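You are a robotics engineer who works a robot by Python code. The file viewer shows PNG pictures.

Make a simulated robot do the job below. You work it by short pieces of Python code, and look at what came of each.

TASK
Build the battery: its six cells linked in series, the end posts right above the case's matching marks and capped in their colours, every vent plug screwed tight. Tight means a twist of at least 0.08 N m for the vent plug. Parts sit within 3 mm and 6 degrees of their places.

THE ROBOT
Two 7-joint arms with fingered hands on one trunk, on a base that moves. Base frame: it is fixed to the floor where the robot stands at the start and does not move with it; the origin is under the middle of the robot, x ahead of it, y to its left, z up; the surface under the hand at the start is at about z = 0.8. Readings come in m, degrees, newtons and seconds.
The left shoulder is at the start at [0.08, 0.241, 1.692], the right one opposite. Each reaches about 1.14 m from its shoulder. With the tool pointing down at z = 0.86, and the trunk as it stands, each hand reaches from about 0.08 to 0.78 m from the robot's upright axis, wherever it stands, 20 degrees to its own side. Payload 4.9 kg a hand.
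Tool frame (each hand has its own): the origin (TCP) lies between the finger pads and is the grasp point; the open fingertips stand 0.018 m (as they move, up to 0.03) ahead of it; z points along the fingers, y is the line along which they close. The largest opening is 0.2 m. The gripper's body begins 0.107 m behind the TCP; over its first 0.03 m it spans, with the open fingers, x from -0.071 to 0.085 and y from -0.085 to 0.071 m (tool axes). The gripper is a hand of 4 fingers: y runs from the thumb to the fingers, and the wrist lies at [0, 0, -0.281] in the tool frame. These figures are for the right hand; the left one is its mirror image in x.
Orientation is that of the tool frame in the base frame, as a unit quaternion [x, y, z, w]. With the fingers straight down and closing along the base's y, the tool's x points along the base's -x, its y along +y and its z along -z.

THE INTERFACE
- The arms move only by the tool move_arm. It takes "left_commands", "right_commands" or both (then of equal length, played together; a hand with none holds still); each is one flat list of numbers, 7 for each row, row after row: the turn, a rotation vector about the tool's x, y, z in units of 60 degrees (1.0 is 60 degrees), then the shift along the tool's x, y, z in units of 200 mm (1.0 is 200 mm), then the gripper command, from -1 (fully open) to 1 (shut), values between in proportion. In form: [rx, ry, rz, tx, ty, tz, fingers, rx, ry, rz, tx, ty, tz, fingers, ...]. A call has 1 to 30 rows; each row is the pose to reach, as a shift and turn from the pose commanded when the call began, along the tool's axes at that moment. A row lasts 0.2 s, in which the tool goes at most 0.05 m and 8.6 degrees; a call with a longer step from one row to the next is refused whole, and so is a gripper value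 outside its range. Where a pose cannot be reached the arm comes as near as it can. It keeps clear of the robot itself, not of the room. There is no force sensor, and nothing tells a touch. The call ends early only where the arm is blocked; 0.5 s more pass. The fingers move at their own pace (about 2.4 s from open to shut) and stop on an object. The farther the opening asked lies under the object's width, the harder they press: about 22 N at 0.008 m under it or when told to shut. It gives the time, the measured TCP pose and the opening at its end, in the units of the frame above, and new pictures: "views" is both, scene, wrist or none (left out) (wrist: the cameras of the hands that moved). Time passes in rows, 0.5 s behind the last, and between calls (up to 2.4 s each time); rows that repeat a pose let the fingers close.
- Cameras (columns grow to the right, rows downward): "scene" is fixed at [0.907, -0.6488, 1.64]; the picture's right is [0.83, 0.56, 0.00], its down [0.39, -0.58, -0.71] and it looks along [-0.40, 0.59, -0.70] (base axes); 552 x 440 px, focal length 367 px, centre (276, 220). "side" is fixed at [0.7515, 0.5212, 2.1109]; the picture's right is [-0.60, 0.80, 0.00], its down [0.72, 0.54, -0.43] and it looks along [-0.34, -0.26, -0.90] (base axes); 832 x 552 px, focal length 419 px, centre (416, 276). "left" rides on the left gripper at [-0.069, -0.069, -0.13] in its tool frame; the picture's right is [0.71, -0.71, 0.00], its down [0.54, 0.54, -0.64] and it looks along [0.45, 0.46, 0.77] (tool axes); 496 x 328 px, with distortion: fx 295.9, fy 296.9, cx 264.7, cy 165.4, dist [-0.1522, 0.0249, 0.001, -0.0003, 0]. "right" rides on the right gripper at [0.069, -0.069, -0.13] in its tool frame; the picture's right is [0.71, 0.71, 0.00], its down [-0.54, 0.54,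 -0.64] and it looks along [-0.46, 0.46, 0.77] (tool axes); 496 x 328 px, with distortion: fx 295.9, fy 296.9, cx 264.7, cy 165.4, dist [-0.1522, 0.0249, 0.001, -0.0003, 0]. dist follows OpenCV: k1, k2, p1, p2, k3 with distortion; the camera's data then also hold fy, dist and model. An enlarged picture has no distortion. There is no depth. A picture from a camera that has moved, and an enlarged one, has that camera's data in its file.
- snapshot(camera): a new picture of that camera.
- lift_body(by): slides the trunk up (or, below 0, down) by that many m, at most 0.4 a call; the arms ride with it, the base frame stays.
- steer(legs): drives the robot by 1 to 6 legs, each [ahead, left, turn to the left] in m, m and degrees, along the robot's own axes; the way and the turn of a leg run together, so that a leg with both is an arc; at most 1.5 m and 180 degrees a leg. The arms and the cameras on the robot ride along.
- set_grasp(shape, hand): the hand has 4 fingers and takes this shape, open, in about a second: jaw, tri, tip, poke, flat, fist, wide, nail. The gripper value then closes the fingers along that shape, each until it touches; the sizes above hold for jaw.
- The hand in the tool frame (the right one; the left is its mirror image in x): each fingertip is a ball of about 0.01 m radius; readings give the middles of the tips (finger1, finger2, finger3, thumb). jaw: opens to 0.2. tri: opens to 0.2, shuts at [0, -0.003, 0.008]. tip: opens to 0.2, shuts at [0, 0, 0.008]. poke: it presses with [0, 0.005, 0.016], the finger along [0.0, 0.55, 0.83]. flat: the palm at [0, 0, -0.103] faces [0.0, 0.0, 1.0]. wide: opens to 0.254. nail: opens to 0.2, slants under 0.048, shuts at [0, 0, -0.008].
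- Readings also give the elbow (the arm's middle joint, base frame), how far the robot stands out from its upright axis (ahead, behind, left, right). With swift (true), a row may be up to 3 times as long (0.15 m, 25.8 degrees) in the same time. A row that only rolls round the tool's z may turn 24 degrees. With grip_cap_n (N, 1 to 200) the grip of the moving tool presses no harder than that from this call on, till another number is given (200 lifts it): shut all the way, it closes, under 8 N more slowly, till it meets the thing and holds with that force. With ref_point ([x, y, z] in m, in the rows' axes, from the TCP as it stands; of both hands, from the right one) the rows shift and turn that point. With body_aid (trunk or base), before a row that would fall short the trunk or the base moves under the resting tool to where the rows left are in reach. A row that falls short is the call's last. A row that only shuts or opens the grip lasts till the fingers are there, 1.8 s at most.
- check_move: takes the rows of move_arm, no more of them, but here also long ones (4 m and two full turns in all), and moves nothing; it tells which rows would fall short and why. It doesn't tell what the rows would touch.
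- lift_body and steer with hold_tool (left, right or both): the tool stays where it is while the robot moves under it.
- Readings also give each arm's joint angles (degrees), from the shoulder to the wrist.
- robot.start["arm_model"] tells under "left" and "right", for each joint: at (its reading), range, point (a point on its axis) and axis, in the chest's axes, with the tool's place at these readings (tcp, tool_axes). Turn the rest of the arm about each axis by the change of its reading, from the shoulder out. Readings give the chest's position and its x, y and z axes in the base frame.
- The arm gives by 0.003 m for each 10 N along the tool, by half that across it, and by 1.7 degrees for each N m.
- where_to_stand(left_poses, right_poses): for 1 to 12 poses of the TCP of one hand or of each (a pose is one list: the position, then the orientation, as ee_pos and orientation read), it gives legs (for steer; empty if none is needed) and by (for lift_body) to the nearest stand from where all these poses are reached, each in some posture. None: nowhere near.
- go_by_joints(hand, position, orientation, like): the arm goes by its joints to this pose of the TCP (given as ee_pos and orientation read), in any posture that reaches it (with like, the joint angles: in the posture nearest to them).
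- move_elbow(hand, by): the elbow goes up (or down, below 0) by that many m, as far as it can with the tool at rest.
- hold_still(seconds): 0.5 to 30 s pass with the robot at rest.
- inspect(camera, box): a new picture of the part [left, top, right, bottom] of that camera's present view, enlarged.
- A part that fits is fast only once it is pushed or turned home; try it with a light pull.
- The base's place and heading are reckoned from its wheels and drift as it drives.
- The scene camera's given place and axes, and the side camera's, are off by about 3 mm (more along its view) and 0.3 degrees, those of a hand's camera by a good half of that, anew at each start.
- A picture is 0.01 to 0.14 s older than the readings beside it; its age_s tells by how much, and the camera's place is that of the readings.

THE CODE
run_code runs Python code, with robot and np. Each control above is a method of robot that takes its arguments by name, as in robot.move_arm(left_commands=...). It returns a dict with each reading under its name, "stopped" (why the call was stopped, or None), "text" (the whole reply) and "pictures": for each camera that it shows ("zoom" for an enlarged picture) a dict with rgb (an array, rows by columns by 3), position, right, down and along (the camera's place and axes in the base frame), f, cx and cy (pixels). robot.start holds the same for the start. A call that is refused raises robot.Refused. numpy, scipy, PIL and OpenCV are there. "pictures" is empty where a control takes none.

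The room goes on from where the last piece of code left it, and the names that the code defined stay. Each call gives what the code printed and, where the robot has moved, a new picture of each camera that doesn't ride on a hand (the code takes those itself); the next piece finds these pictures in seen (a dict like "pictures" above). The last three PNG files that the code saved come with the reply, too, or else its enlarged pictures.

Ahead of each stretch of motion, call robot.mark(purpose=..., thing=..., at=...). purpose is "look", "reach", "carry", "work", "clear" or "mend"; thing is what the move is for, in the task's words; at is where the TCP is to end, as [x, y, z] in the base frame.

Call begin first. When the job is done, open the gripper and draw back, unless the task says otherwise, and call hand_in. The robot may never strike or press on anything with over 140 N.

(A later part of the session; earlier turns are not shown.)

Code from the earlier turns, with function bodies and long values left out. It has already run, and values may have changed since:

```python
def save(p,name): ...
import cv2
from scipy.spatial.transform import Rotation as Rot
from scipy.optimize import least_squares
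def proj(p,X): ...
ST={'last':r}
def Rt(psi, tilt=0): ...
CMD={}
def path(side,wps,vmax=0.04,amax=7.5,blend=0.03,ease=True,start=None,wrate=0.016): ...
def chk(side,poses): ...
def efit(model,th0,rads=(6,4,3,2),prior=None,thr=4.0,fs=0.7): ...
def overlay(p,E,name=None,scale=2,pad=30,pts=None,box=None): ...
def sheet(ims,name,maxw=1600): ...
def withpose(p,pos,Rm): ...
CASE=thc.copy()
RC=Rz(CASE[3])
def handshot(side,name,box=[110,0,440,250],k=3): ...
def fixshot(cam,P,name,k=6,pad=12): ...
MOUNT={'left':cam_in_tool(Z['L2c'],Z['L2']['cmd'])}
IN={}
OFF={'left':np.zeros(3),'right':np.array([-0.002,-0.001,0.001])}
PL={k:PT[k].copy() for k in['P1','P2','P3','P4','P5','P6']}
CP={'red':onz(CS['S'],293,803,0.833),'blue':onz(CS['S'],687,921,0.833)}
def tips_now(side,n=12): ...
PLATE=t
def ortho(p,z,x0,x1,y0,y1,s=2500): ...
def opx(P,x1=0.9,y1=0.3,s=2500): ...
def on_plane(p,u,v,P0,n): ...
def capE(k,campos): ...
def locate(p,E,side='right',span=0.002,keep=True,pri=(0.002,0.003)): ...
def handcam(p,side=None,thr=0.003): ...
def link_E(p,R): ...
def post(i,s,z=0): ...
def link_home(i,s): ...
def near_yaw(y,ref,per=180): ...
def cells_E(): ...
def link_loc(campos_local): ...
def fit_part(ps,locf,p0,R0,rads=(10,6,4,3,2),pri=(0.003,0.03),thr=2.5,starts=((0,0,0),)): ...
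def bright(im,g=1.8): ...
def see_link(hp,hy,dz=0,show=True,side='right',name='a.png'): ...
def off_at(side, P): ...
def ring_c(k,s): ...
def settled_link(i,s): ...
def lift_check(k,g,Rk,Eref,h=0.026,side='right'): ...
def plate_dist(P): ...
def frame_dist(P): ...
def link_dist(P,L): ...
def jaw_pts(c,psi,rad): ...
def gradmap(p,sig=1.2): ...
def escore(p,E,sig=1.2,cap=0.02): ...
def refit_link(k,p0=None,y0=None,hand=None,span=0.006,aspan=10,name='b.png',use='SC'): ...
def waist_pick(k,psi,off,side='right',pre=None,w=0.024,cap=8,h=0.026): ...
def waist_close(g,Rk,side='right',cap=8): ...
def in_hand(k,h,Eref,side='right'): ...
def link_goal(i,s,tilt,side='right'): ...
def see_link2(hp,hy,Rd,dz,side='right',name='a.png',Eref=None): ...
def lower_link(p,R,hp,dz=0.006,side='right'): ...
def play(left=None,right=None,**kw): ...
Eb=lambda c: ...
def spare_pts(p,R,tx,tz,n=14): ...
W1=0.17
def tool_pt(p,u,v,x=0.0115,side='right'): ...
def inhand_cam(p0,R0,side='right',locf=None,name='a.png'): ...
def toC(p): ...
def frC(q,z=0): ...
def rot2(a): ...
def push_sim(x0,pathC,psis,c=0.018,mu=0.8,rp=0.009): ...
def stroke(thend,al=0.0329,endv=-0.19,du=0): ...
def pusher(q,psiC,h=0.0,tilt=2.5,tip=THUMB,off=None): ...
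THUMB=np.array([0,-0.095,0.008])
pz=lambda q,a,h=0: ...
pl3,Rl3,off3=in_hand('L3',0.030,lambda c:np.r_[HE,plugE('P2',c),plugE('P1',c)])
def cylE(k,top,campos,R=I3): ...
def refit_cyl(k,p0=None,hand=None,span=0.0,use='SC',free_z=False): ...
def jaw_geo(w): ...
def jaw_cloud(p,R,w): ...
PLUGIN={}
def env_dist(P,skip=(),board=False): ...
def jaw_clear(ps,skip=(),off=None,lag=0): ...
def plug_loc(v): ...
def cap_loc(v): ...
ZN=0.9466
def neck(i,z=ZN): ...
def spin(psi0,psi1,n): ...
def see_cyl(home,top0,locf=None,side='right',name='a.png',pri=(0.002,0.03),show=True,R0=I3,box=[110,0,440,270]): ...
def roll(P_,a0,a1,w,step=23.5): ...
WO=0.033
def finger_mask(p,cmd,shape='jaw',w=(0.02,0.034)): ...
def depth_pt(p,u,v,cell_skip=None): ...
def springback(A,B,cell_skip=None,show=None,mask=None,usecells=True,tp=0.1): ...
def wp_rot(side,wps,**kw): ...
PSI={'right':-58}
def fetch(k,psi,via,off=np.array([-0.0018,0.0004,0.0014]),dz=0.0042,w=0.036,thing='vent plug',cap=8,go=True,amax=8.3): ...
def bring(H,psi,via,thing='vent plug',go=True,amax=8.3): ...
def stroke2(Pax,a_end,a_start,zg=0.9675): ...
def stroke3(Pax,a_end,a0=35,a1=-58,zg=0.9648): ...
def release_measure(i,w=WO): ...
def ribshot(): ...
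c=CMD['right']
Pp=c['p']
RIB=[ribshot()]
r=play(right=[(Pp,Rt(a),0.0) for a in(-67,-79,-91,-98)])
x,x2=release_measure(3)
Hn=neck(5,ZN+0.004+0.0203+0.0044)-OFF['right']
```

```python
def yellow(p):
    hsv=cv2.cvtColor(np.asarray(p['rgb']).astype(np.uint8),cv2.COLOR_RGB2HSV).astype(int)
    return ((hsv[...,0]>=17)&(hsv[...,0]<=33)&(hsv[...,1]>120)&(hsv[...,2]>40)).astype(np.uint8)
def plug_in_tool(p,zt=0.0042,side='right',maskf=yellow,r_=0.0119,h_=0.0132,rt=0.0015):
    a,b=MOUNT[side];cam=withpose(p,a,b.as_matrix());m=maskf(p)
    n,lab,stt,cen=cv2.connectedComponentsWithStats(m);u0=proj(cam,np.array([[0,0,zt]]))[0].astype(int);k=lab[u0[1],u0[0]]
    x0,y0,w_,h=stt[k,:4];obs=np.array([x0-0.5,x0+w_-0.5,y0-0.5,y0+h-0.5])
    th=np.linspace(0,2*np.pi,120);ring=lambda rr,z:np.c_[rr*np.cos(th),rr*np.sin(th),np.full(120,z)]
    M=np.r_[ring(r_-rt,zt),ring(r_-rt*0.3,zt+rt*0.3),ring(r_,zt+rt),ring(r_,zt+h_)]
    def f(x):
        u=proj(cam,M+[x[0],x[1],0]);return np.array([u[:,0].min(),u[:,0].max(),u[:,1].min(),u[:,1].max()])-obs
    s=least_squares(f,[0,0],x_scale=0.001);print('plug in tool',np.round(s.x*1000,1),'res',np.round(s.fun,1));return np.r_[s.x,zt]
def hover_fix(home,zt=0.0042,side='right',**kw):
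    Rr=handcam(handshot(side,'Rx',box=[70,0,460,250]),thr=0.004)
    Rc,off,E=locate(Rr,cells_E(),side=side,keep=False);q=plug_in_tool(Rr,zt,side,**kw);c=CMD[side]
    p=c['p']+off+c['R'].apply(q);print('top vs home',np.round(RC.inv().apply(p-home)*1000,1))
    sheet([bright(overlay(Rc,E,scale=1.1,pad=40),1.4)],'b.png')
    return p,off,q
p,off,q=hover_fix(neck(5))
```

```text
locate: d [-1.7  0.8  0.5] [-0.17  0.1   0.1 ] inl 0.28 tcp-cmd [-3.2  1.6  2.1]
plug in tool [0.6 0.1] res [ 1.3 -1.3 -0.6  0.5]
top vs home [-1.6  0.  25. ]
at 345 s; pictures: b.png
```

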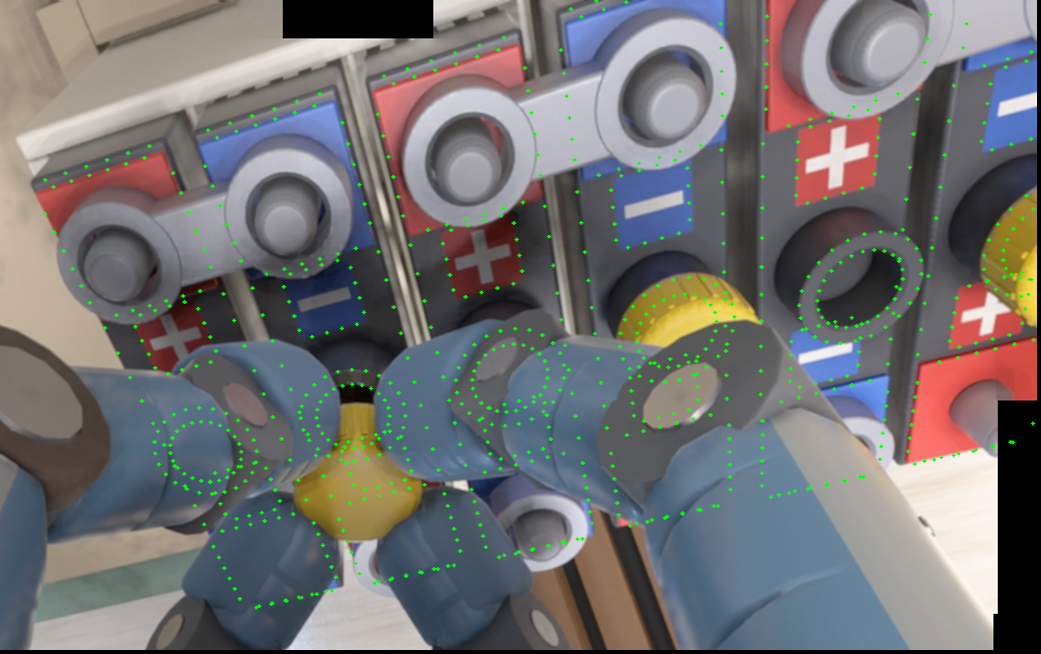

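```python
c=CMD['right'];d=neck(5)-p;d[2]=0;Pi=c['p']+d
Pax=np.r_[neck(5)[:2]-[-0.0028,0.0009],0.9649];print(Pi,Pax)
robot.mark(purpose='work',thing='vent plug',at=Pax.tolist())
r=play(right=[(np.r_[Pi[:2],z],Rt(203),0.0) for z in(0.9725,0.970,0.9672,0.9649)]);print(r['right_fingertips']);RIB=[ribshot()]
p,off,q=hover_fix(neck(5))
A0=np.r_[Pi[:2],0.9649]
ps=[(A0+(Pax-A0)*t,Rt(a),0.0) for t,a in((0.5,197),(1,189))]+roll(Pax,189,-124,0.0)
t=chk('right',ps);print(t.split('\n')[0]);assert t.startswith('every') and p[2]-ZN<0.0205 and np.linalg.norm((p-neck(5))[:2])<0.0015
r=play(right=ps);print(r['right_fingertips']);RIB.append(ribshot())
p,off,q=hover_fix(neck(5));sheet(RIB,'a.png')
```

```text
[0.6766 0.1991 0.9737] [0.6763 0.1992 0.9649]
t=346.4 right rows=4 pos=[0.677  0.2    0.9689] err_mm=[0.4 0.9 4. ] rot_err=[-0.16 -0.03  0.  ] w=0.0193 j=[10.1, 20.9, -64.0, 92.1, 18.8, -101.0, -147.1]
[[0.0188, -0.0006, 0.0074], [0.0003, 0.0196, 0.0079], [-0.0192, 0.0002, 0.0087], [0.0004, -0.0189, 0.0082]]
locate: d [-1.3  0.8 -1.2] [0.   0.09 0.06] inl 0.26 tcp-cmd [-2.8  1.6  4.4]
plug in tool [0.2 0.4] res [ 1.9 -1.9 -0.4  0.3]
top vs home [-0.   0.3 18.5]
every row is in reach
t=350.3 right rows=17 pos=[0.6769 0.2014 0.9656] err_mm=[0.6 2.2 0.7] rot_err=[ 0.1   0.33 -0.3 ] w=0.0194 j=[-29.1, 11.9, -11.5, 91.9, 2.6, -103.5, 165.1]
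[[0.0188, -0.0006, 0.0074], [0.0003, 0.0196, 0.0079], [-0.0191, -0.0006, 0.0069], [0.0004, -0.0189, 0.0082]]
locate: d [-1.7 -0.8 -0.1] [ 0.19  0.11 -0.  ] inl 0.17 tcp-cmd [-3.2 -0.   1.5]
plug in tool [ 0.3 -0.1] res [ 2.3 -2.3 -0.1 -0.1]
top vs home [-0.  -1.  15.6]
at 350 s; pictures: scene, side, b.png, a.png
```

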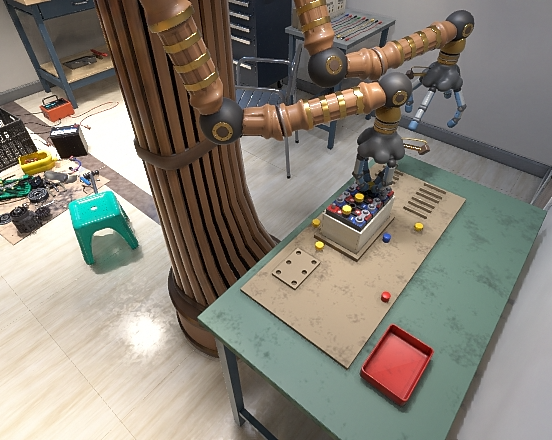

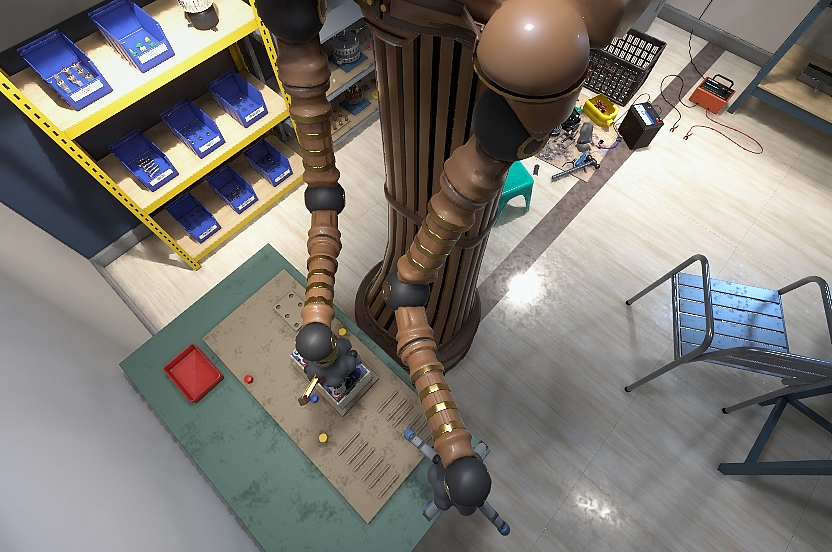

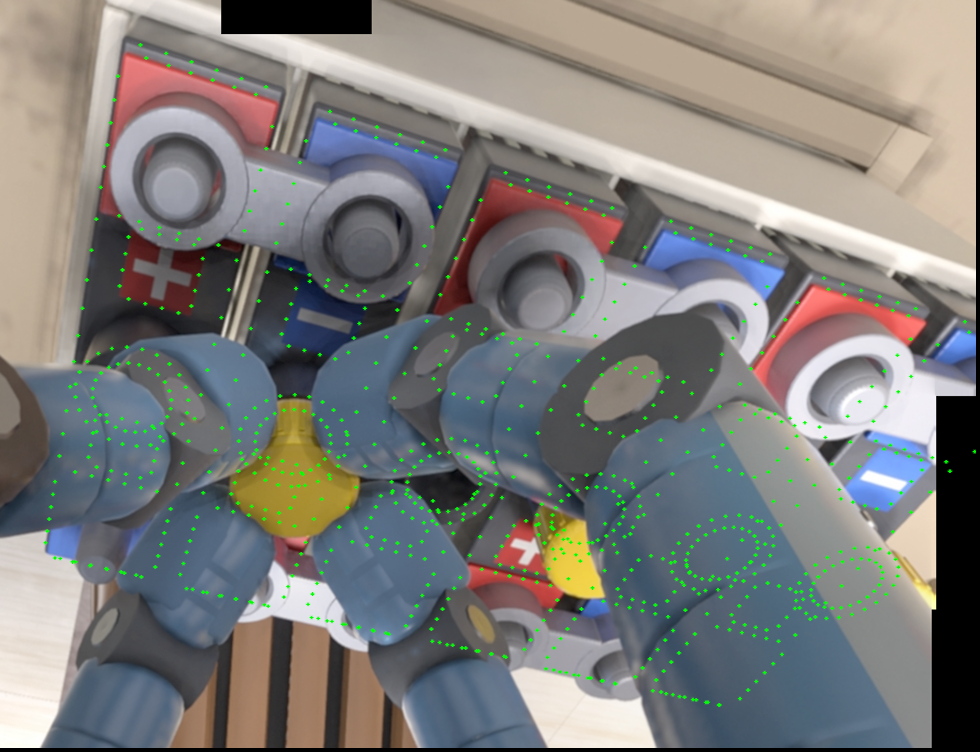

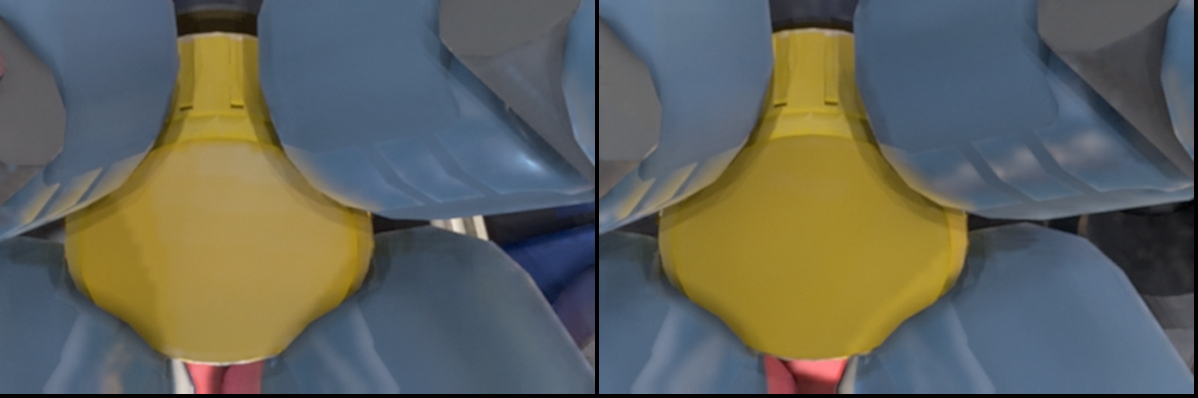

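```python
def stroke3(Pax,a_end,a0=35,a1=-58,zg=0.9648,cap=8):
    c=CMD['right'];Pg=np.r_[Pax[:2],zg];Pp=Pg-[0,0,0.0008]
    ps=[(c['p'],c['R'],WO),(Pg,Rt(a_end+7),WO)]+roll(Pg,a_end+7,a0,WO)+[(Pg,Rt(a0),0.0)]
    r=play(right=ps,grip_cap_n=cap);print(r['right_fingertips']);rb=[ribshot()]
    r=play(right=[(Pp,Rt(a0-6),0.0)]+roll(Pp,a0-6,a1,0.0,step=20));print(r['right_fingertips']);rb.append(ribshot())
    PSI['right']=a1
    return rb
RIB=stroke2(Pax,-124,205)
p,off,q=hover_fix(neck(5),zt=0.006)
RIB+=stroke3(Pax,-124,a0=38,a1=-58)
print(np.round(tips_now('right')*1000,1));sheet(RIB,'a.png',1300)
x,x2=release_measure(5)
```

```text
t=356.2 right rows=18 pos=[0.6771 0.1998 0.967 ] err_mm=[ 0.8  0.6 -0.5] rot_err=[-0.29  0.18  0.07] w=0.0168 j=[10.5, 21.4, -64.8, 92.2, 19.4, -101.1, -148.7]
[[0.0182, 0.0003, 0.0076], [0.0006, 0.0203, 0.0092], [-0.0212, 0.0007, 0.0089], [0.0002, -0.0184, 0.0092]]
t=360.1 right rows=16 pos=[0.6762 0.1984 0.9638] err_mm=[-0.1 -0.8 -0.7] rot_err=[ 0.21  0.3  -0.44] w=0.0164 j=[-29.0, 11.8, -11.6, 92.0, 2.6, -103.4, 165.2]
[[0.0182, 0.0003, 0.0076], [0.0006, 0.0203, 0.0092], [-0.0204, 0.0004, 0.0089], [0.0002, -0.0184, 0.0092]]
locate: d [-0.6 -0.7 -1.1] [0.35 0.31 0.36] inl 0.19 tcp-cmd [-2.1  0.1  0.5]
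plug in tool [-0.4  0.6] res [ 2.  -2.  -1.3  1.2]
top vs home [ 0.2 -1.  12.4]
t=364.4 right rows=11 pos=[0.6757 0.198  0.9639] err_mm=[-0.6 -1.2 -0.9] rot_err=[-0.1   0.05 -0.05] w=0.0196 j=[-12.2, 13.3, -32.3, 92.0, 7.1, -103.1, 7.3]
[[0.0199, -0.0002, 0.0092], [-0.0006, 0.0196, 0.0087], [-0.0188, -0.0003, 0.0081], [-0.0004, -0.0201, 0.0085]]
t=366.3 right rows=7 pos=[0.6775 0.2011 0.9634] err_mm=[ 1.2  1.9 -0.6] rot_err=[-0.36  0.02  0.41] w=0.0185 j=[-22.7, 12.3, -19.4, 91.7, 4.0, -103.4, 100.1]
[[0.0179, -0.0055, 0.0084], [0.0036, 0.0174, 0.0074], [-0.0184, 0.004, 0.0082], [-0.0004, -0.0201, 0.0085]]
[[ 18.   -5.1   7.7]
 [  3.8  17.8   7.7]
 [-19.3   3.9   7.7]
 [  0.1 -20.    7.7]]
t=367.7 right rows=1 pos=[0.6764 0.1989 0.9645] err_mm=[ 0.1 -0.3  0.5] rot_err=[-0.28  0.16  0.16] w=0.0334 j=[-22.7, 12.2, -19.4, 91.8, 3.9, -103.4, 100.3]
n 50 114 inl 23 84 shift mm [-0.4  -1.19  0.41] rot deg [ 0.026 -0.028 -0.155] +- 0.009 => twist Nm 0.091 push N -1.4
n 0 114 inl 0 83 shift mm [-0.36 -1.1   0.48] rot deg [-0.001 -0.01  -0.156] +- 0.01 => twist Nm 0.092 push N -1.6
at 368 s; pictures: scene, side, b.png, a.png, c.png
```

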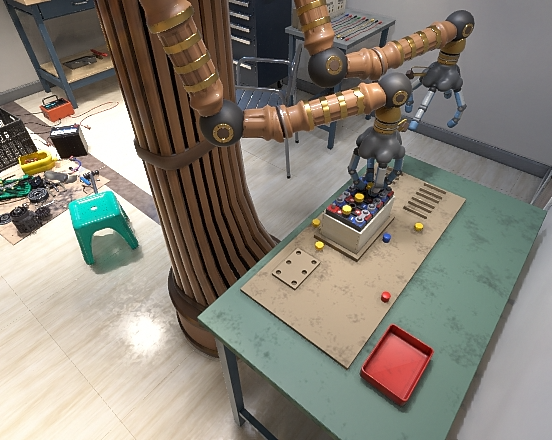

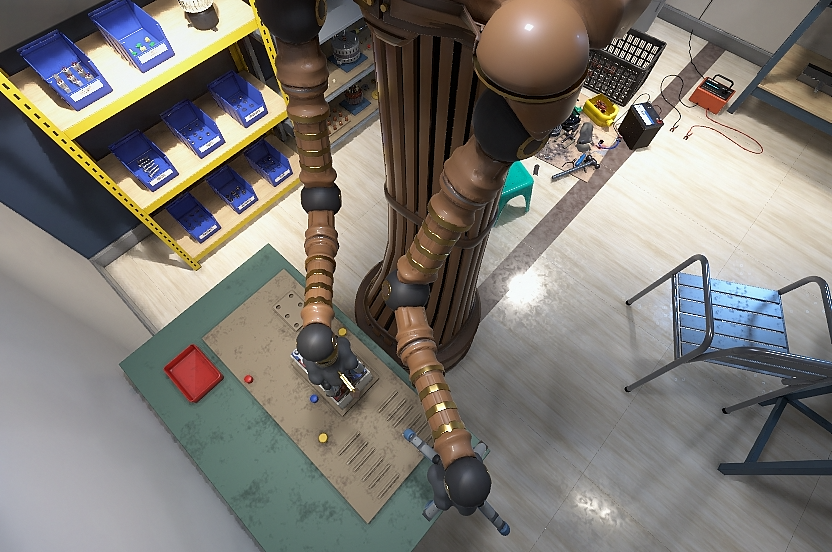

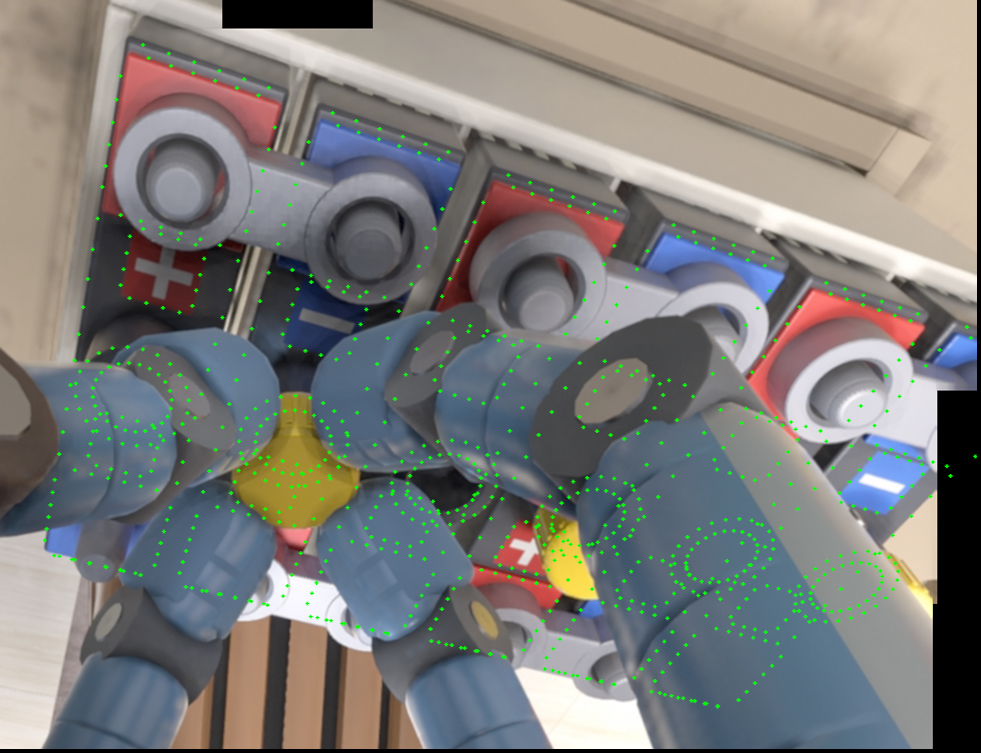

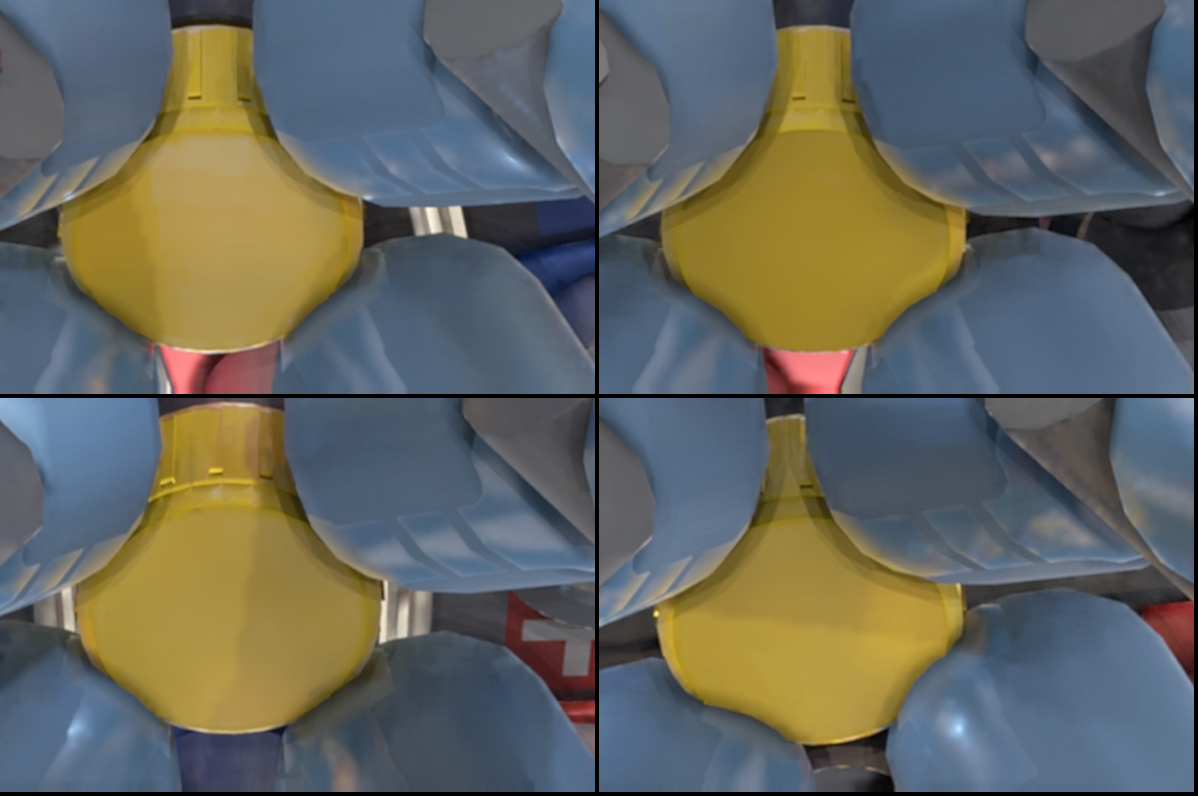

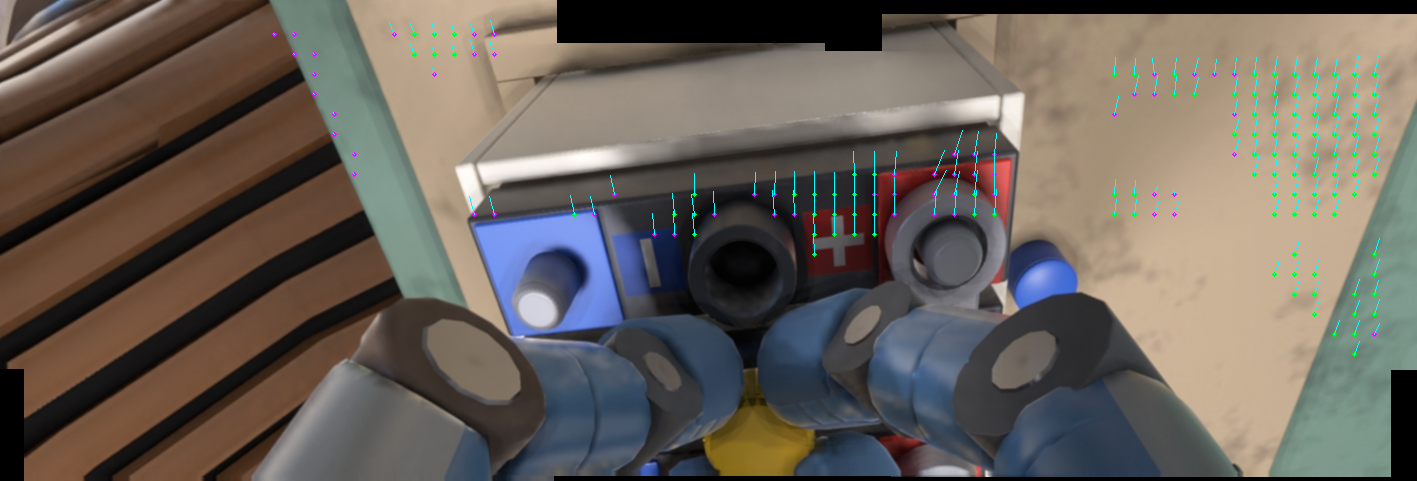

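```python
import inspect as _ins
names=['Rt','path','wp_rot','roll','play','chk','tips_now','true_cmd2','fetch','bring','stroke2','stroke3','release_measure','pusher','push_sim','jaw_clear','jaw_cloud','env_dist','neck','post','hover_fix','plug_in_tool','see_cyl','refit_cyl','ribshot','springback','handshot','handcam','locate','fixshot','fit_part','sheet','overlay','bright','save','toC','frC']
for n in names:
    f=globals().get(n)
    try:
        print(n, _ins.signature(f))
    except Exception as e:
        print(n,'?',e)
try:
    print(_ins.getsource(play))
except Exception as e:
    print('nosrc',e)
print(CMD, PSI, OFF)
print(PL); print(CP)
s=robot.snapshot(camera='scene'); save(s['pictures']['scene'],'a.png')
s=robot.snapshot(camera='side'); save(s['pictures']['side'],'b.png')
```

```text
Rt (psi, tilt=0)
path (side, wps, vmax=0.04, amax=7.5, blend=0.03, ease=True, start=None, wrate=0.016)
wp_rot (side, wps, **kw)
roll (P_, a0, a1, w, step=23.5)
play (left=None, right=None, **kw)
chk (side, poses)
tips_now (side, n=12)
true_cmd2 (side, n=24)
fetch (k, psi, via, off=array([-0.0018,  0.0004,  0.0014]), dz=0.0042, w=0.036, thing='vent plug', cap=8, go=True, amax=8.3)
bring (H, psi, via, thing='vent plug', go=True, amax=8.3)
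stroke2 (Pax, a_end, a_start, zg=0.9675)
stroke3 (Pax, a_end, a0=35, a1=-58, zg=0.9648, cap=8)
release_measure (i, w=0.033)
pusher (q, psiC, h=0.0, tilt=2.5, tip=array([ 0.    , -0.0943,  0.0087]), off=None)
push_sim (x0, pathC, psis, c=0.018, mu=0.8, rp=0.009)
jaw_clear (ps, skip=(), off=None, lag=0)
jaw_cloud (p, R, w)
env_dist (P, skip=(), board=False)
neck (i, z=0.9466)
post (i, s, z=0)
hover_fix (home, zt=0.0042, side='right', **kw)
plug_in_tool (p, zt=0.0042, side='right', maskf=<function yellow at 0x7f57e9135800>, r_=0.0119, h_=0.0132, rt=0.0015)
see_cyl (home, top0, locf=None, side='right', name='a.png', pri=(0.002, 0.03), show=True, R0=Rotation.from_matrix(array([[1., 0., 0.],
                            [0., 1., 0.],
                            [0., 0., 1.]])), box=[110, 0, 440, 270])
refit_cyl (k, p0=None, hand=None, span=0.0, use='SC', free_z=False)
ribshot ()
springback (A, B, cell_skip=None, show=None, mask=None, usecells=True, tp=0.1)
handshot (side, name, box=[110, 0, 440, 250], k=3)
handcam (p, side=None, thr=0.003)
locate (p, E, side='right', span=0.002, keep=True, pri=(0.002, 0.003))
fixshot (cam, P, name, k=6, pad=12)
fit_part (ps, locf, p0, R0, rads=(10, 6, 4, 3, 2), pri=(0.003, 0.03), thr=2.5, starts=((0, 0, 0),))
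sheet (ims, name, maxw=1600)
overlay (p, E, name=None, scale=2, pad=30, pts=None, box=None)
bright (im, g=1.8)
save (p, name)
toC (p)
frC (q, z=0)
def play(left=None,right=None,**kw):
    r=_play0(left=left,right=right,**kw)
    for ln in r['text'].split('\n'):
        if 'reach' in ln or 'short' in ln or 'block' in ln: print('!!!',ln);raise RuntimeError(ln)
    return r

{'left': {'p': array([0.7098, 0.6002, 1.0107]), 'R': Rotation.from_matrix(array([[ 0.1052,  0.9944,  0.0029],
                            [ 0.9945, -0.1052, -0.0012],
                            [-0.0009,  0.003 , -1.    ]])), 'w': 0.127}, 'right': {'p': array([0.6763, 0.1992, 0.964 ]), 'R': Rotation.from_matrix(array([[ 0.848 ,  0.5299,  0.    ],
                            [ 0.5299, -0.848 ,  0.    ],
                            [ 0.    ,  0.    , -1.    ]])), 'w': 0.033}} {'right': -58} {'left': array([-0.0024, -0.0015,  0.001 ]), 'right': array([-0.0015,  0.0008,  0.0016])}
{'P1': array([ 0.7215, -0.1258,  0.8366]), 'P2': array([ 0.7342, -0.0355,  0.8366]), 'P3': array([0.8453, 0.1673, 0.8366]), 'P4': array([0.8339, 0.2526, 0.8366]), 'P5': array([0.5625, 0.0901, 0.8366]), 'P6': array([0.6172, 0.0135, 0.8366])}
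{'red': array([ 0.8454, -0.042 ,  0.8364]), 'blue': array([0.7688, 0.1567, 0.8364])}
at 368 s; pictures: a.png, b.png
```

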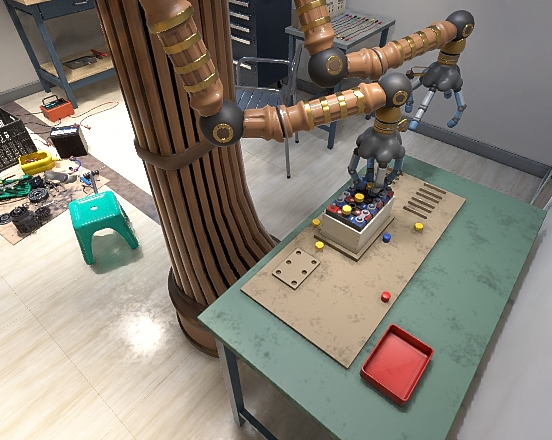

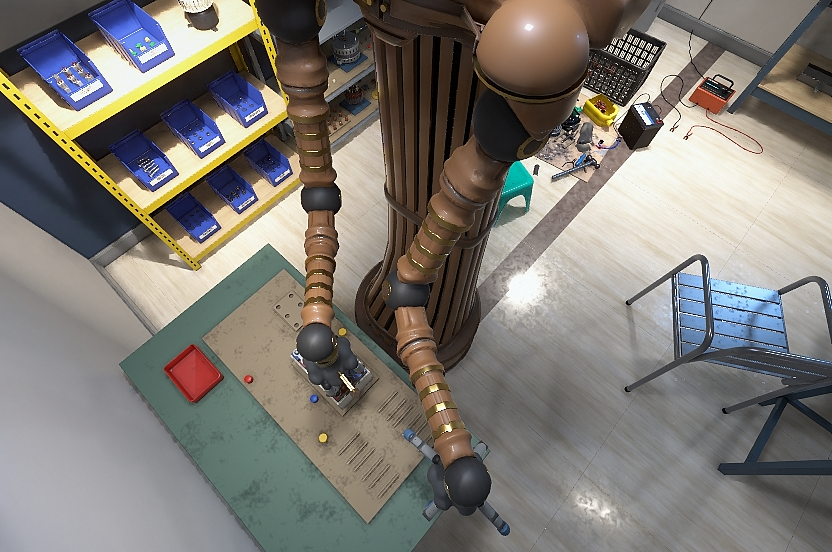

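```python
print(THUMB,W1,off3,CASE,PLATE)
for i in IN: print(i,IN[i][0],np.round(toC(IN[i][0]),4), np.degrees(IN[i][1].as_rotvec()))
```

```text
[ 0.    -0.095  0.008] 0.17 [-0.0021  0.0001  0.0029] [ 0.6686  0.1512  0.9147 -5.9789  0.0627  0.1016  0.0579  0.0967  0.0329  0.0009 -0.0016] [ 0.601  -0.0882  0.0408  0.0593]
1 [0.66   0.0695 0.9335] [-0.0001 -0.0821] [-0.0163 -0.117  -5.9529]
2 [0.6628 0.1017 0.9335] [-0.0007 -0.0498] [ 0.0486 -0.1411 -5.9662]
3 [0.6672 0.1349 0.9335] [ 0.0003 -0.0163] [ 0.218  -0.06   -5.8471]
4 [0.6697 0.1676 0.9335] [-0.0007  0.0164] [ 0.2368 -0.1415 -5.9995]
5 [0.6735 0.2001 0.9335] [-0.0003  0.0491] [ 0.3925 -0.1966 -6.0036]
6 [0.6774 0.2323 0.9334] [0.0002 0.0816] [ 0.1895 -0.1631 -6.0692]
at 368 s; pictures: none, as the robot has not moved
```

```python
bx=[frC([a,b],z) for a in(-0.13,0.13) for b in(-0.18,0.13) for z in(0.816,0.97)]
C=fixshot('scene',bx,'Cv',k=6,pad=2);save(C,'a.png')
S=fixshot('side',bx,'Sv',k=6,pad=2);save(S,'b.png')
H=handshot('right','Hv',box=[20,0,480,300],k=3);save(H,'c.png')
```

```text
at 368 s; pictures: a.png, b.png, c.png
```

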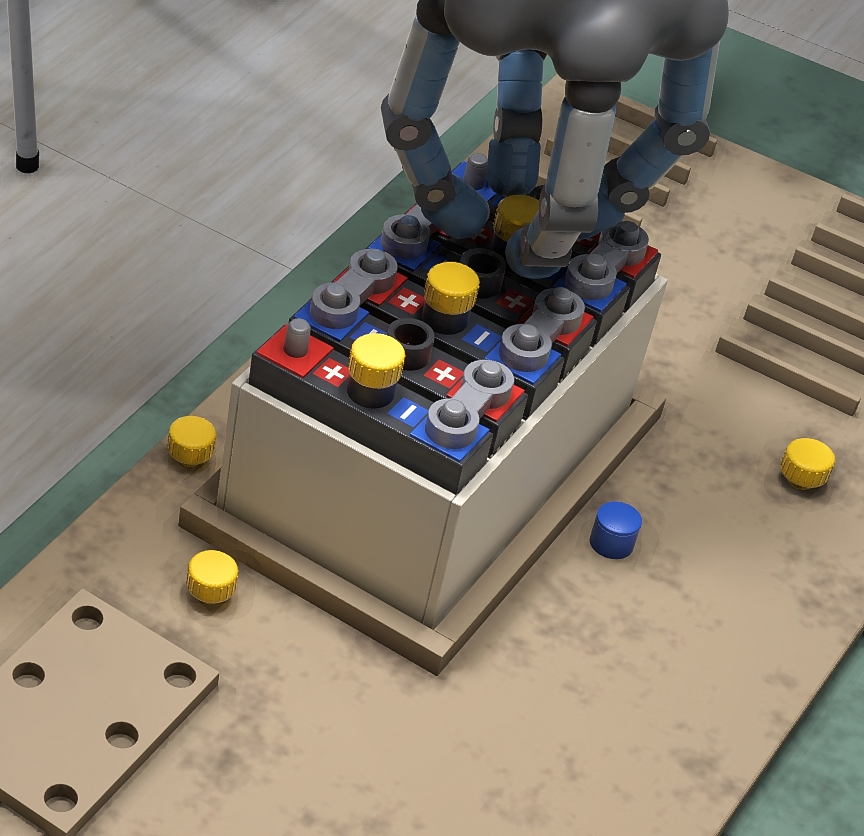

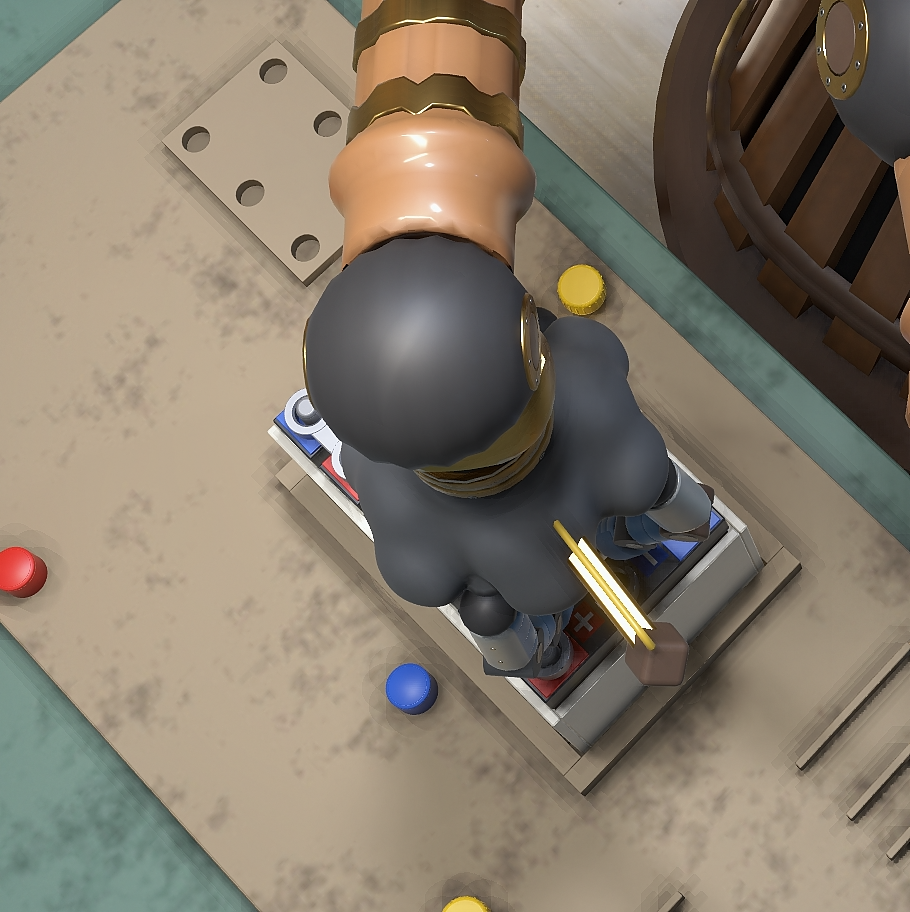

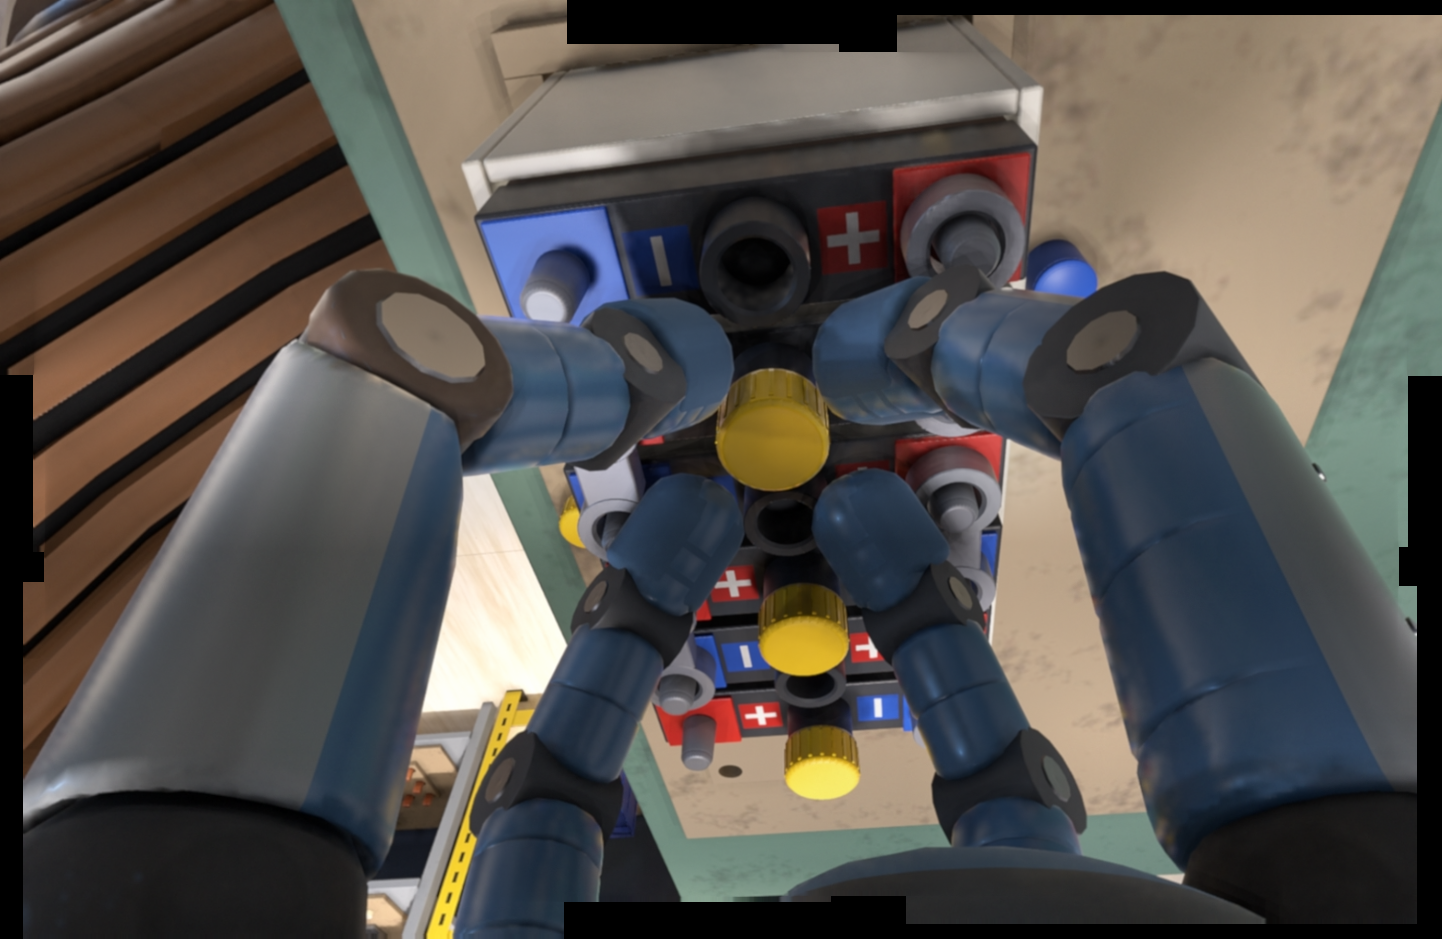

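```python
BZ=0.8163
FDIR={'right':{'f2':0,'f1':90,'th':180,'f3':-90},'left':{'f2':0,'f1':-90,'th':180,'f3':90}}
def ppose(side,q,psi,fing,h=0.0115,tilt=5,w=0.17,off=None):
    """pose that puts one fingertip of the open jaw at case point q, h above the board"""
    off=OFFB[side] if off is None else off
    a=np.radians(psi+FDIR[side][fing]);d=np.array([np.cos(a),np.sin(a),0]);T=Rot.from_rotvec(np.cross([0,0,1],d)*np.radians(tilt))
    tip=T.apply(d*(w/2+0.01)+[0,0,-0.008]);return frC(q,BZ+h)-tip-off,T*Rt(psi),w
OFFB={'right':np.array([-0.002,0.0003,0.002]),'left':np.array([-0.0023,-0.0015,0.001])}
def best_pick(q,hs=(0.0042,),skip=(),w=0.036,side='right'):
    out=[]
    for a in range(0,90,3):
        for dz in hs:
            p=frC(q,0.8366+dz);Pr=jaw_cloud(p,Rt(a-5.98),w);out.append((round((env_dist(Pr[0][:-1],skip)-Pr[1][:-1]).min()*1000,1),a,dz))
    return sorted(out,reverse=True)[:3]
for q in [(-0.055,-0.150),(-0.06,-0.152),(-0.063,-0.153),(-0.066,-0.152),(-0.06,-0.156),(-0.055,-0.156),(-0.05,-0.16),(-0.07,-0.15)]:
    print(q,best_pick(q,skip=('P6',)))
p6,ims=refit_cyl('P6',use='C');p5,ims2=refit_cyl('P5',use='SC');sheet(ims+ims2,'a.png')
r=ST['last'];print({k:v for k,v in r.items() if k not in('pictures','text')})
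```

```text
(-0.055, -0.15) [(np.float64(0.0), 30, 0.0042), (np.float64(-0.6), 33, 0.0042), (np.float64(-0.6), 27, 0.0042)]
(-0.06, -0.152) [(np.float64(1.6), 30, 0.0042), (np.float64(1.4), 33, 0.0042), (np.float64(0.9), 27, 0.0042)]
(-0.063, -0.153) [(np.float64(2.1), 33, 0.0042), (np.float64(1.5), 30, 0.0042), (np.float64(1.0), 27, 0.0042)]
(-0.066, -0.152) [(np.float64(2.3), 30, 0.0042), (np.float64(1.7), 27, 0.0042), (np.float64(1.4), 33, 0.0042)]
(-0.06, -0.156) [(np.float64(0.5), 36, 0.0042), (np.float64(0.3), 39, 0.0042), (np.float64(-0.1), 33, 0.0042)]
(-0.055, -0.156) [(np.float64(0.5), 36, 0.0042), (np.float64(0.3), 39, 0.0042), (np.float64(-0.1), 33, 0.0042)]
(-0.05, -0.16) [(np.float64(-0.4), 45, 0.0042), (np.float64(-0.9), 42, 0.0042), (np.float64(-1.4), 39, 0.0042)]
(-0.07, -0.15) [(np.float64(2.4), 27, 0.0042), (np.float64(2.1), 30, 0.0042), (np.float64(1.1), 24, 0.0042)]
P6 [0.6178 0.0128 0.8366] moved [ 0.6 -0.7  0. ] inl 0.83 case [-0.0361 -0.1429]
P5 [0.563  0.0893 0.8366] moved [ 0.5 -0.8  0. ] inl 0.92 case [-0.0986 -0.0725]
{'stopped': None, 't': 367.7, 'left_ee_pos': [0.7088, 0.5994, 1.0114], 'left_orientation': [0.744, 0.669, -0.002, 0.002], 'left_grip_width': 0.1269, 'left_shape': 'tip', 'left_fingertips': [[-0.1453, -0.0001, -0.0115], [0.0001, 0.074, 0.0084], [0.1457, -0.0002, -0.0128], [0.0001, -0.0725, 0.0079]], 'left_joint angles': [-28.8, 27.3, 78.5, 100.2, -27.3, -104.3, -61.5], 'left_elbow': [0.4565, 0.2735, 1.2261], 'right_ee_pos': [0.6764, 0.1989, 0.9645], 'right_orientation': [0.961, 0.277, -0.002, 0.002], 'right_grip_width': 0.0334, 'right_shape': 'jaw', 'right_fingertips': [[0.0257, -0.0004, 0.0077], [-0.0002, 0.0255, 0.0086], [-0.0256, 0.0009, 0.0077], [-0.0003, -0.0263, 0.0072]], 'right_joint angles': [-22.7, 12.2, -19.4, 91.8, 3.9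, -103.4, 100.3], 'right_elbow': [0.3637, -0.0708, 1.1927], "right joints allow a turn about the tool's z of": [70.0, -330.0], 'trunk travel left (down, up)': [-0.638, 0.202], 'robot x, y, heading': [0.1704, 0.1018, -0.1], 'stands out': [0.645, 0.3, 0.661, 0.341], 'chest position': [0.1766, 0.1022, 1.6222], 'chest axes': [[1.0, -0.0028, -0.0034], [0.0028, 1.0, -0.0013], [0.0034, 0.0013, 1.0]]}
at 368 s; pictures: a.png
```

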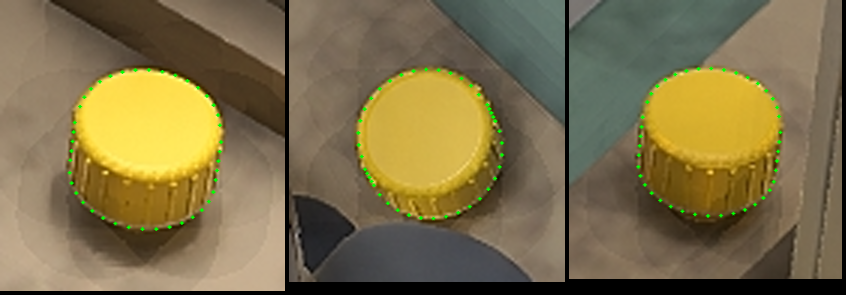

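```python
us=np.arange(-0.100,-0.049,0.005);vs=np.arange(-0.115,-0.171,-0.005)
print('      ',' '.join(f'{u*1000:7.0f}' for u in us))
for v in vs:
    print(f'{v*1000:6.0f}',' '.join((lambda b:f'{b[0]:4.1f}/{b[1]:02d}')(best_pick((u,v),skip=('P6','P5'),w=0.034)[0]) for u in us))
```

```text
-100     -95     -90     -85     -80     -75     -70     -65     -60     -55     -50
  -115 -0.2/69 -2.2/72 -3.7/78 -4.9/81 -6.9/87 -7.2/87 -7.2/03 -8.9/06 -11.9/09 -13.9/09 -16.9/12
  -120  2.7/72  1.0/78 -0.4/81 -3.0/87 -5.1/00 -6.7/06 -7.2/09 -7.2/09 -9.2/09 -11.9/12 -15.5/15
  -125  5.9/78  4.5/81  1.8/87 -0.6/00 -2.6/06 -5.2/12 -7.2/12 -7.2/12 -7.2/12 -10.5/15 -13.6/18
  -130  9.4/81  6.7/87  4.3/00  2.1/06 -0.2/12 -3.4/15 -6.3/18 -7.2/18 -7.2/18 -8.6/18 -11.4/21
  -135 11.6/87  9.2/00  7.1/06  4.7/12  1.3/15 -2.1/18 -5.4/21 -7.2/24 -7.2/24 -7.2/24 -8.8/24
  -140 14.2/00 10.7/06  9.4/12  6.2/15  2.7/18 -0.9/21 -4.3/24 -6.8/27 -7.0/27 -7.0/27 -7.0/27
  -145 13.0/87  9.2/00  6.3/18  6.3/18  4.8/21  1.7/24 -0.9/27 -2.7/30 -2.8/30 -2.8/30 -2.8/30
  -150 12.0/84  7.7/87  4.3/87  4.0/27  4.0/27  4.0/27  2.6/27  1.4/30  0.6/30  0.6/30  0.4/30
  -155 11.7/81  7.0/84  2.9/84  1.8/36  1.8/36  1.8/36  1.8/36  1.8/36  1.8/36  1.8/36  1.8/36
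  -160 11.9/81  6.9/81  2.3/84 -0.1/45 -0.1/45 -0.1/45 -0.1/45 -0.1/45 -0.1/45 -0.1/45 -0.1/45
  -165  9.8/87  7.3/81  2.4/81 -1.1/84 -1.2/54 -1.2/54 -1.5/51 -2.2/45 -2.2/45 -2.2/45 -2.2/45
  -170  7.6/00  5.3/87  3.4/81 -0.3/81 -1.6/63 -1.6/63 -2.3/57 -2.4/63 -2.4/63 -2.4/63 -2.4/63
at 368 s; pictures: none, as the robot has not moved
```

```python
c=CMD['right'];q0=np.array([-0.0367+0.027,-0.1422])
g,Rg,w_=ppose('right',q0,84,'f2')
print(g,toC(g))
up=c['p']+[0,0,0.042]
Rm=lambda t:Rt(-58+142*t)
wps=[(up,c['R'],0.036),(np.r_[up[:2]*0.45+g[:2]*0.55,1.012],Rm(0.5),0.12),(np.r_[g[:2]+[0.004,-0.012],0.955],Rm(0.82),0.17),(g+[0.004,-0.004,0.04],Rg,0.17),(g,Rg,0.17)]
ps=path('right',wps,vmax=0.036,amax=8.3,blend=0.02)
cl=jaw_clear(ps,lag=2);t=chk('right',ps);print(len(ps),cl,t.split('\n')[0])
print(jaw_clear(ps,skip=(5,),lag=2))
for p,R,w in ps: print(np.round(toC(p),3),round(p[2],3),round(w,3))
```

```text
[ 0.6364 -0.083   0.842 ] [-0.0077 -0.2362]
21 [ 9 30 31 32 35 33 34 34 35 38 37 30 28 37 44 52 44 36 28  8  5] every row is in reach
[17 39 34 32 35 33 34 34 35 38 37 30 28 37 44 52 44 36 28  8  5]
[0.003 0.049] 0.979 0.034
[0.002 0.043] 1.005 0.039
[0.002 0.026] 1.007 0.048
[0.001 0.008] 1.008 0.058
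[ 0.001 -0.009] 1.008 0.067
[-0.    -0.027] 1.009 0.077
[-0.001 -0.045] 1.01 0.086
[-0.001 -0.063] 1.01 0.096
[-0.002 -0.081] 1.011 0.106
[-0.003 -0.099] 1.012 0.115
[-0.003 -0.121] 1.007 0.124
[-0.003 -0.146] 0.997 0.133
[-0.003 -0.171] 0.986 0.142
[-0.003 -0.196] 0.976 0.151
[-0.003 -0.221] 0.966 0.16
[-0.003 -0.243] 0.954 0.168
[-0.003 -0.245] 0.934 0.17
[-0.003 -0.243] 0.911 0.17
[-0.003 -0.24 ] 0.888 0.17
[-0.006 -0.238] 0.857 0.17
[-0.008 -0.236] 0.842 0.17
at 368 s; pictures: scene, side
```

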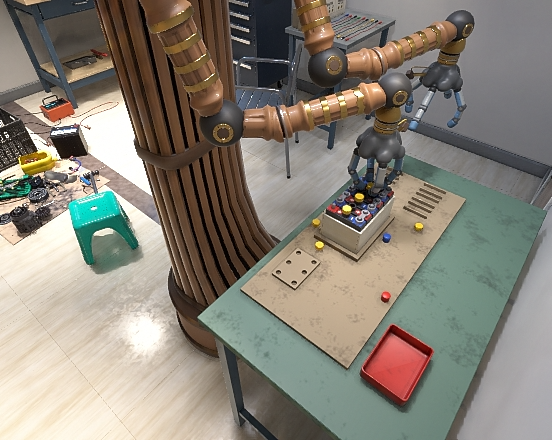

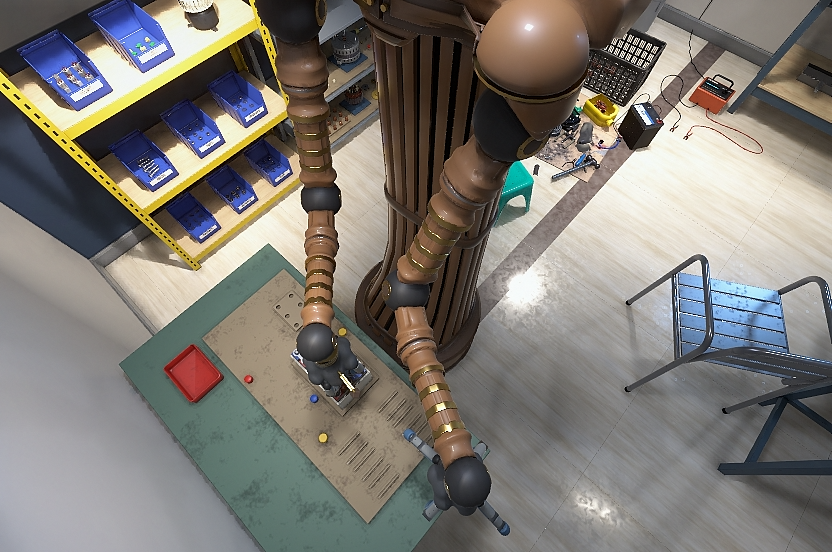

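```python
ps=ps[:-1]+[(g+[0.0005,0,0.004],Rg,0.17),(g,Rg,0.17)]
robot.mark(purpose='reach',thing='vent plug',at=g.tolist())
r=play(right=ps);print(r['right_fingertips']);PSI['right']=84
H=handshot('right','Hv',box=[150,60,480,300],k=3);Hc=handcam(H,thr=0.004)
def fit_in_hand(k,Hc,p0,span=0.0):
    m=lambda t:[(Hc,cylE(k,np.array([t[0],t[1],p0[2]]),Hc['position']))]
    starts=[p0]
    if span:
        (c_,E),=m(p0);res=[(escore(c_,E+np.r_[dx,dy,np.zeros(E.shape[1]-2)],2.0,0.012),dx,dy) for dx in np.arange(-span,span+1e-6,0.001) for dy in np.arange(-span,span+1e-6,0.001)]
        res.sort(reverse=True);starts=[p0+[q[1],q[2],0] for q in res[:3]]
    t,inl,_=max((efit(m,s[:2],rads=(7,4,3,2),thr=2.5) for s in starts),key=lambda o:o[1])
    p=np.array([t[0],t[1],p0[2]]);print(k,np.round(p,4),'inl',round(inl,2),'case',np.round(toC(p),4))
    return p,m(t)[0][1]
def tips_base(side,r=None,off=None):
    r=r or ST['last'];c=CMD[side];return c['p']+(OFF[side] if off is None else off)+c['R'].apply(np.array(r[side+'_fingertips']))
p6h,E=fit_in_hand('P6',Hc,PL['P6'],0.004)
T=tips_base('right');print('tip',np.round(toC(T[1]),4),T[1][2]-BZ)
sheet([bright(overlay(Hc,E,scale=1.2,pad=400),1.3)],'a.png')
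```

```text
t=372.4 right rows=22 pos=[ 0.6355 -0.0823  0.8431] err_mm=[-0.9  0.7  1.1] rot_err=[-0.15  0.32 -0.09] w=0.1692 j=[-5.7, -7.4, -5.5, 96.4, -5.4, -90.7, -72.8]
[[0.0951, -0.0001, 0.0084], [-0.0005, 0.0948, 0.0073], [-0.0948, 0.0001, 0.0077], [0.0003, -0.0952, 0.0077]]
P6 [0.6161 0.0121 0.8366] inl 0.81 case [-0.0378 -0.1438]
tip [-0.0088 -0.1418] 0.011814767437213769
at 372 s; pictures: scene, side, a.png
```

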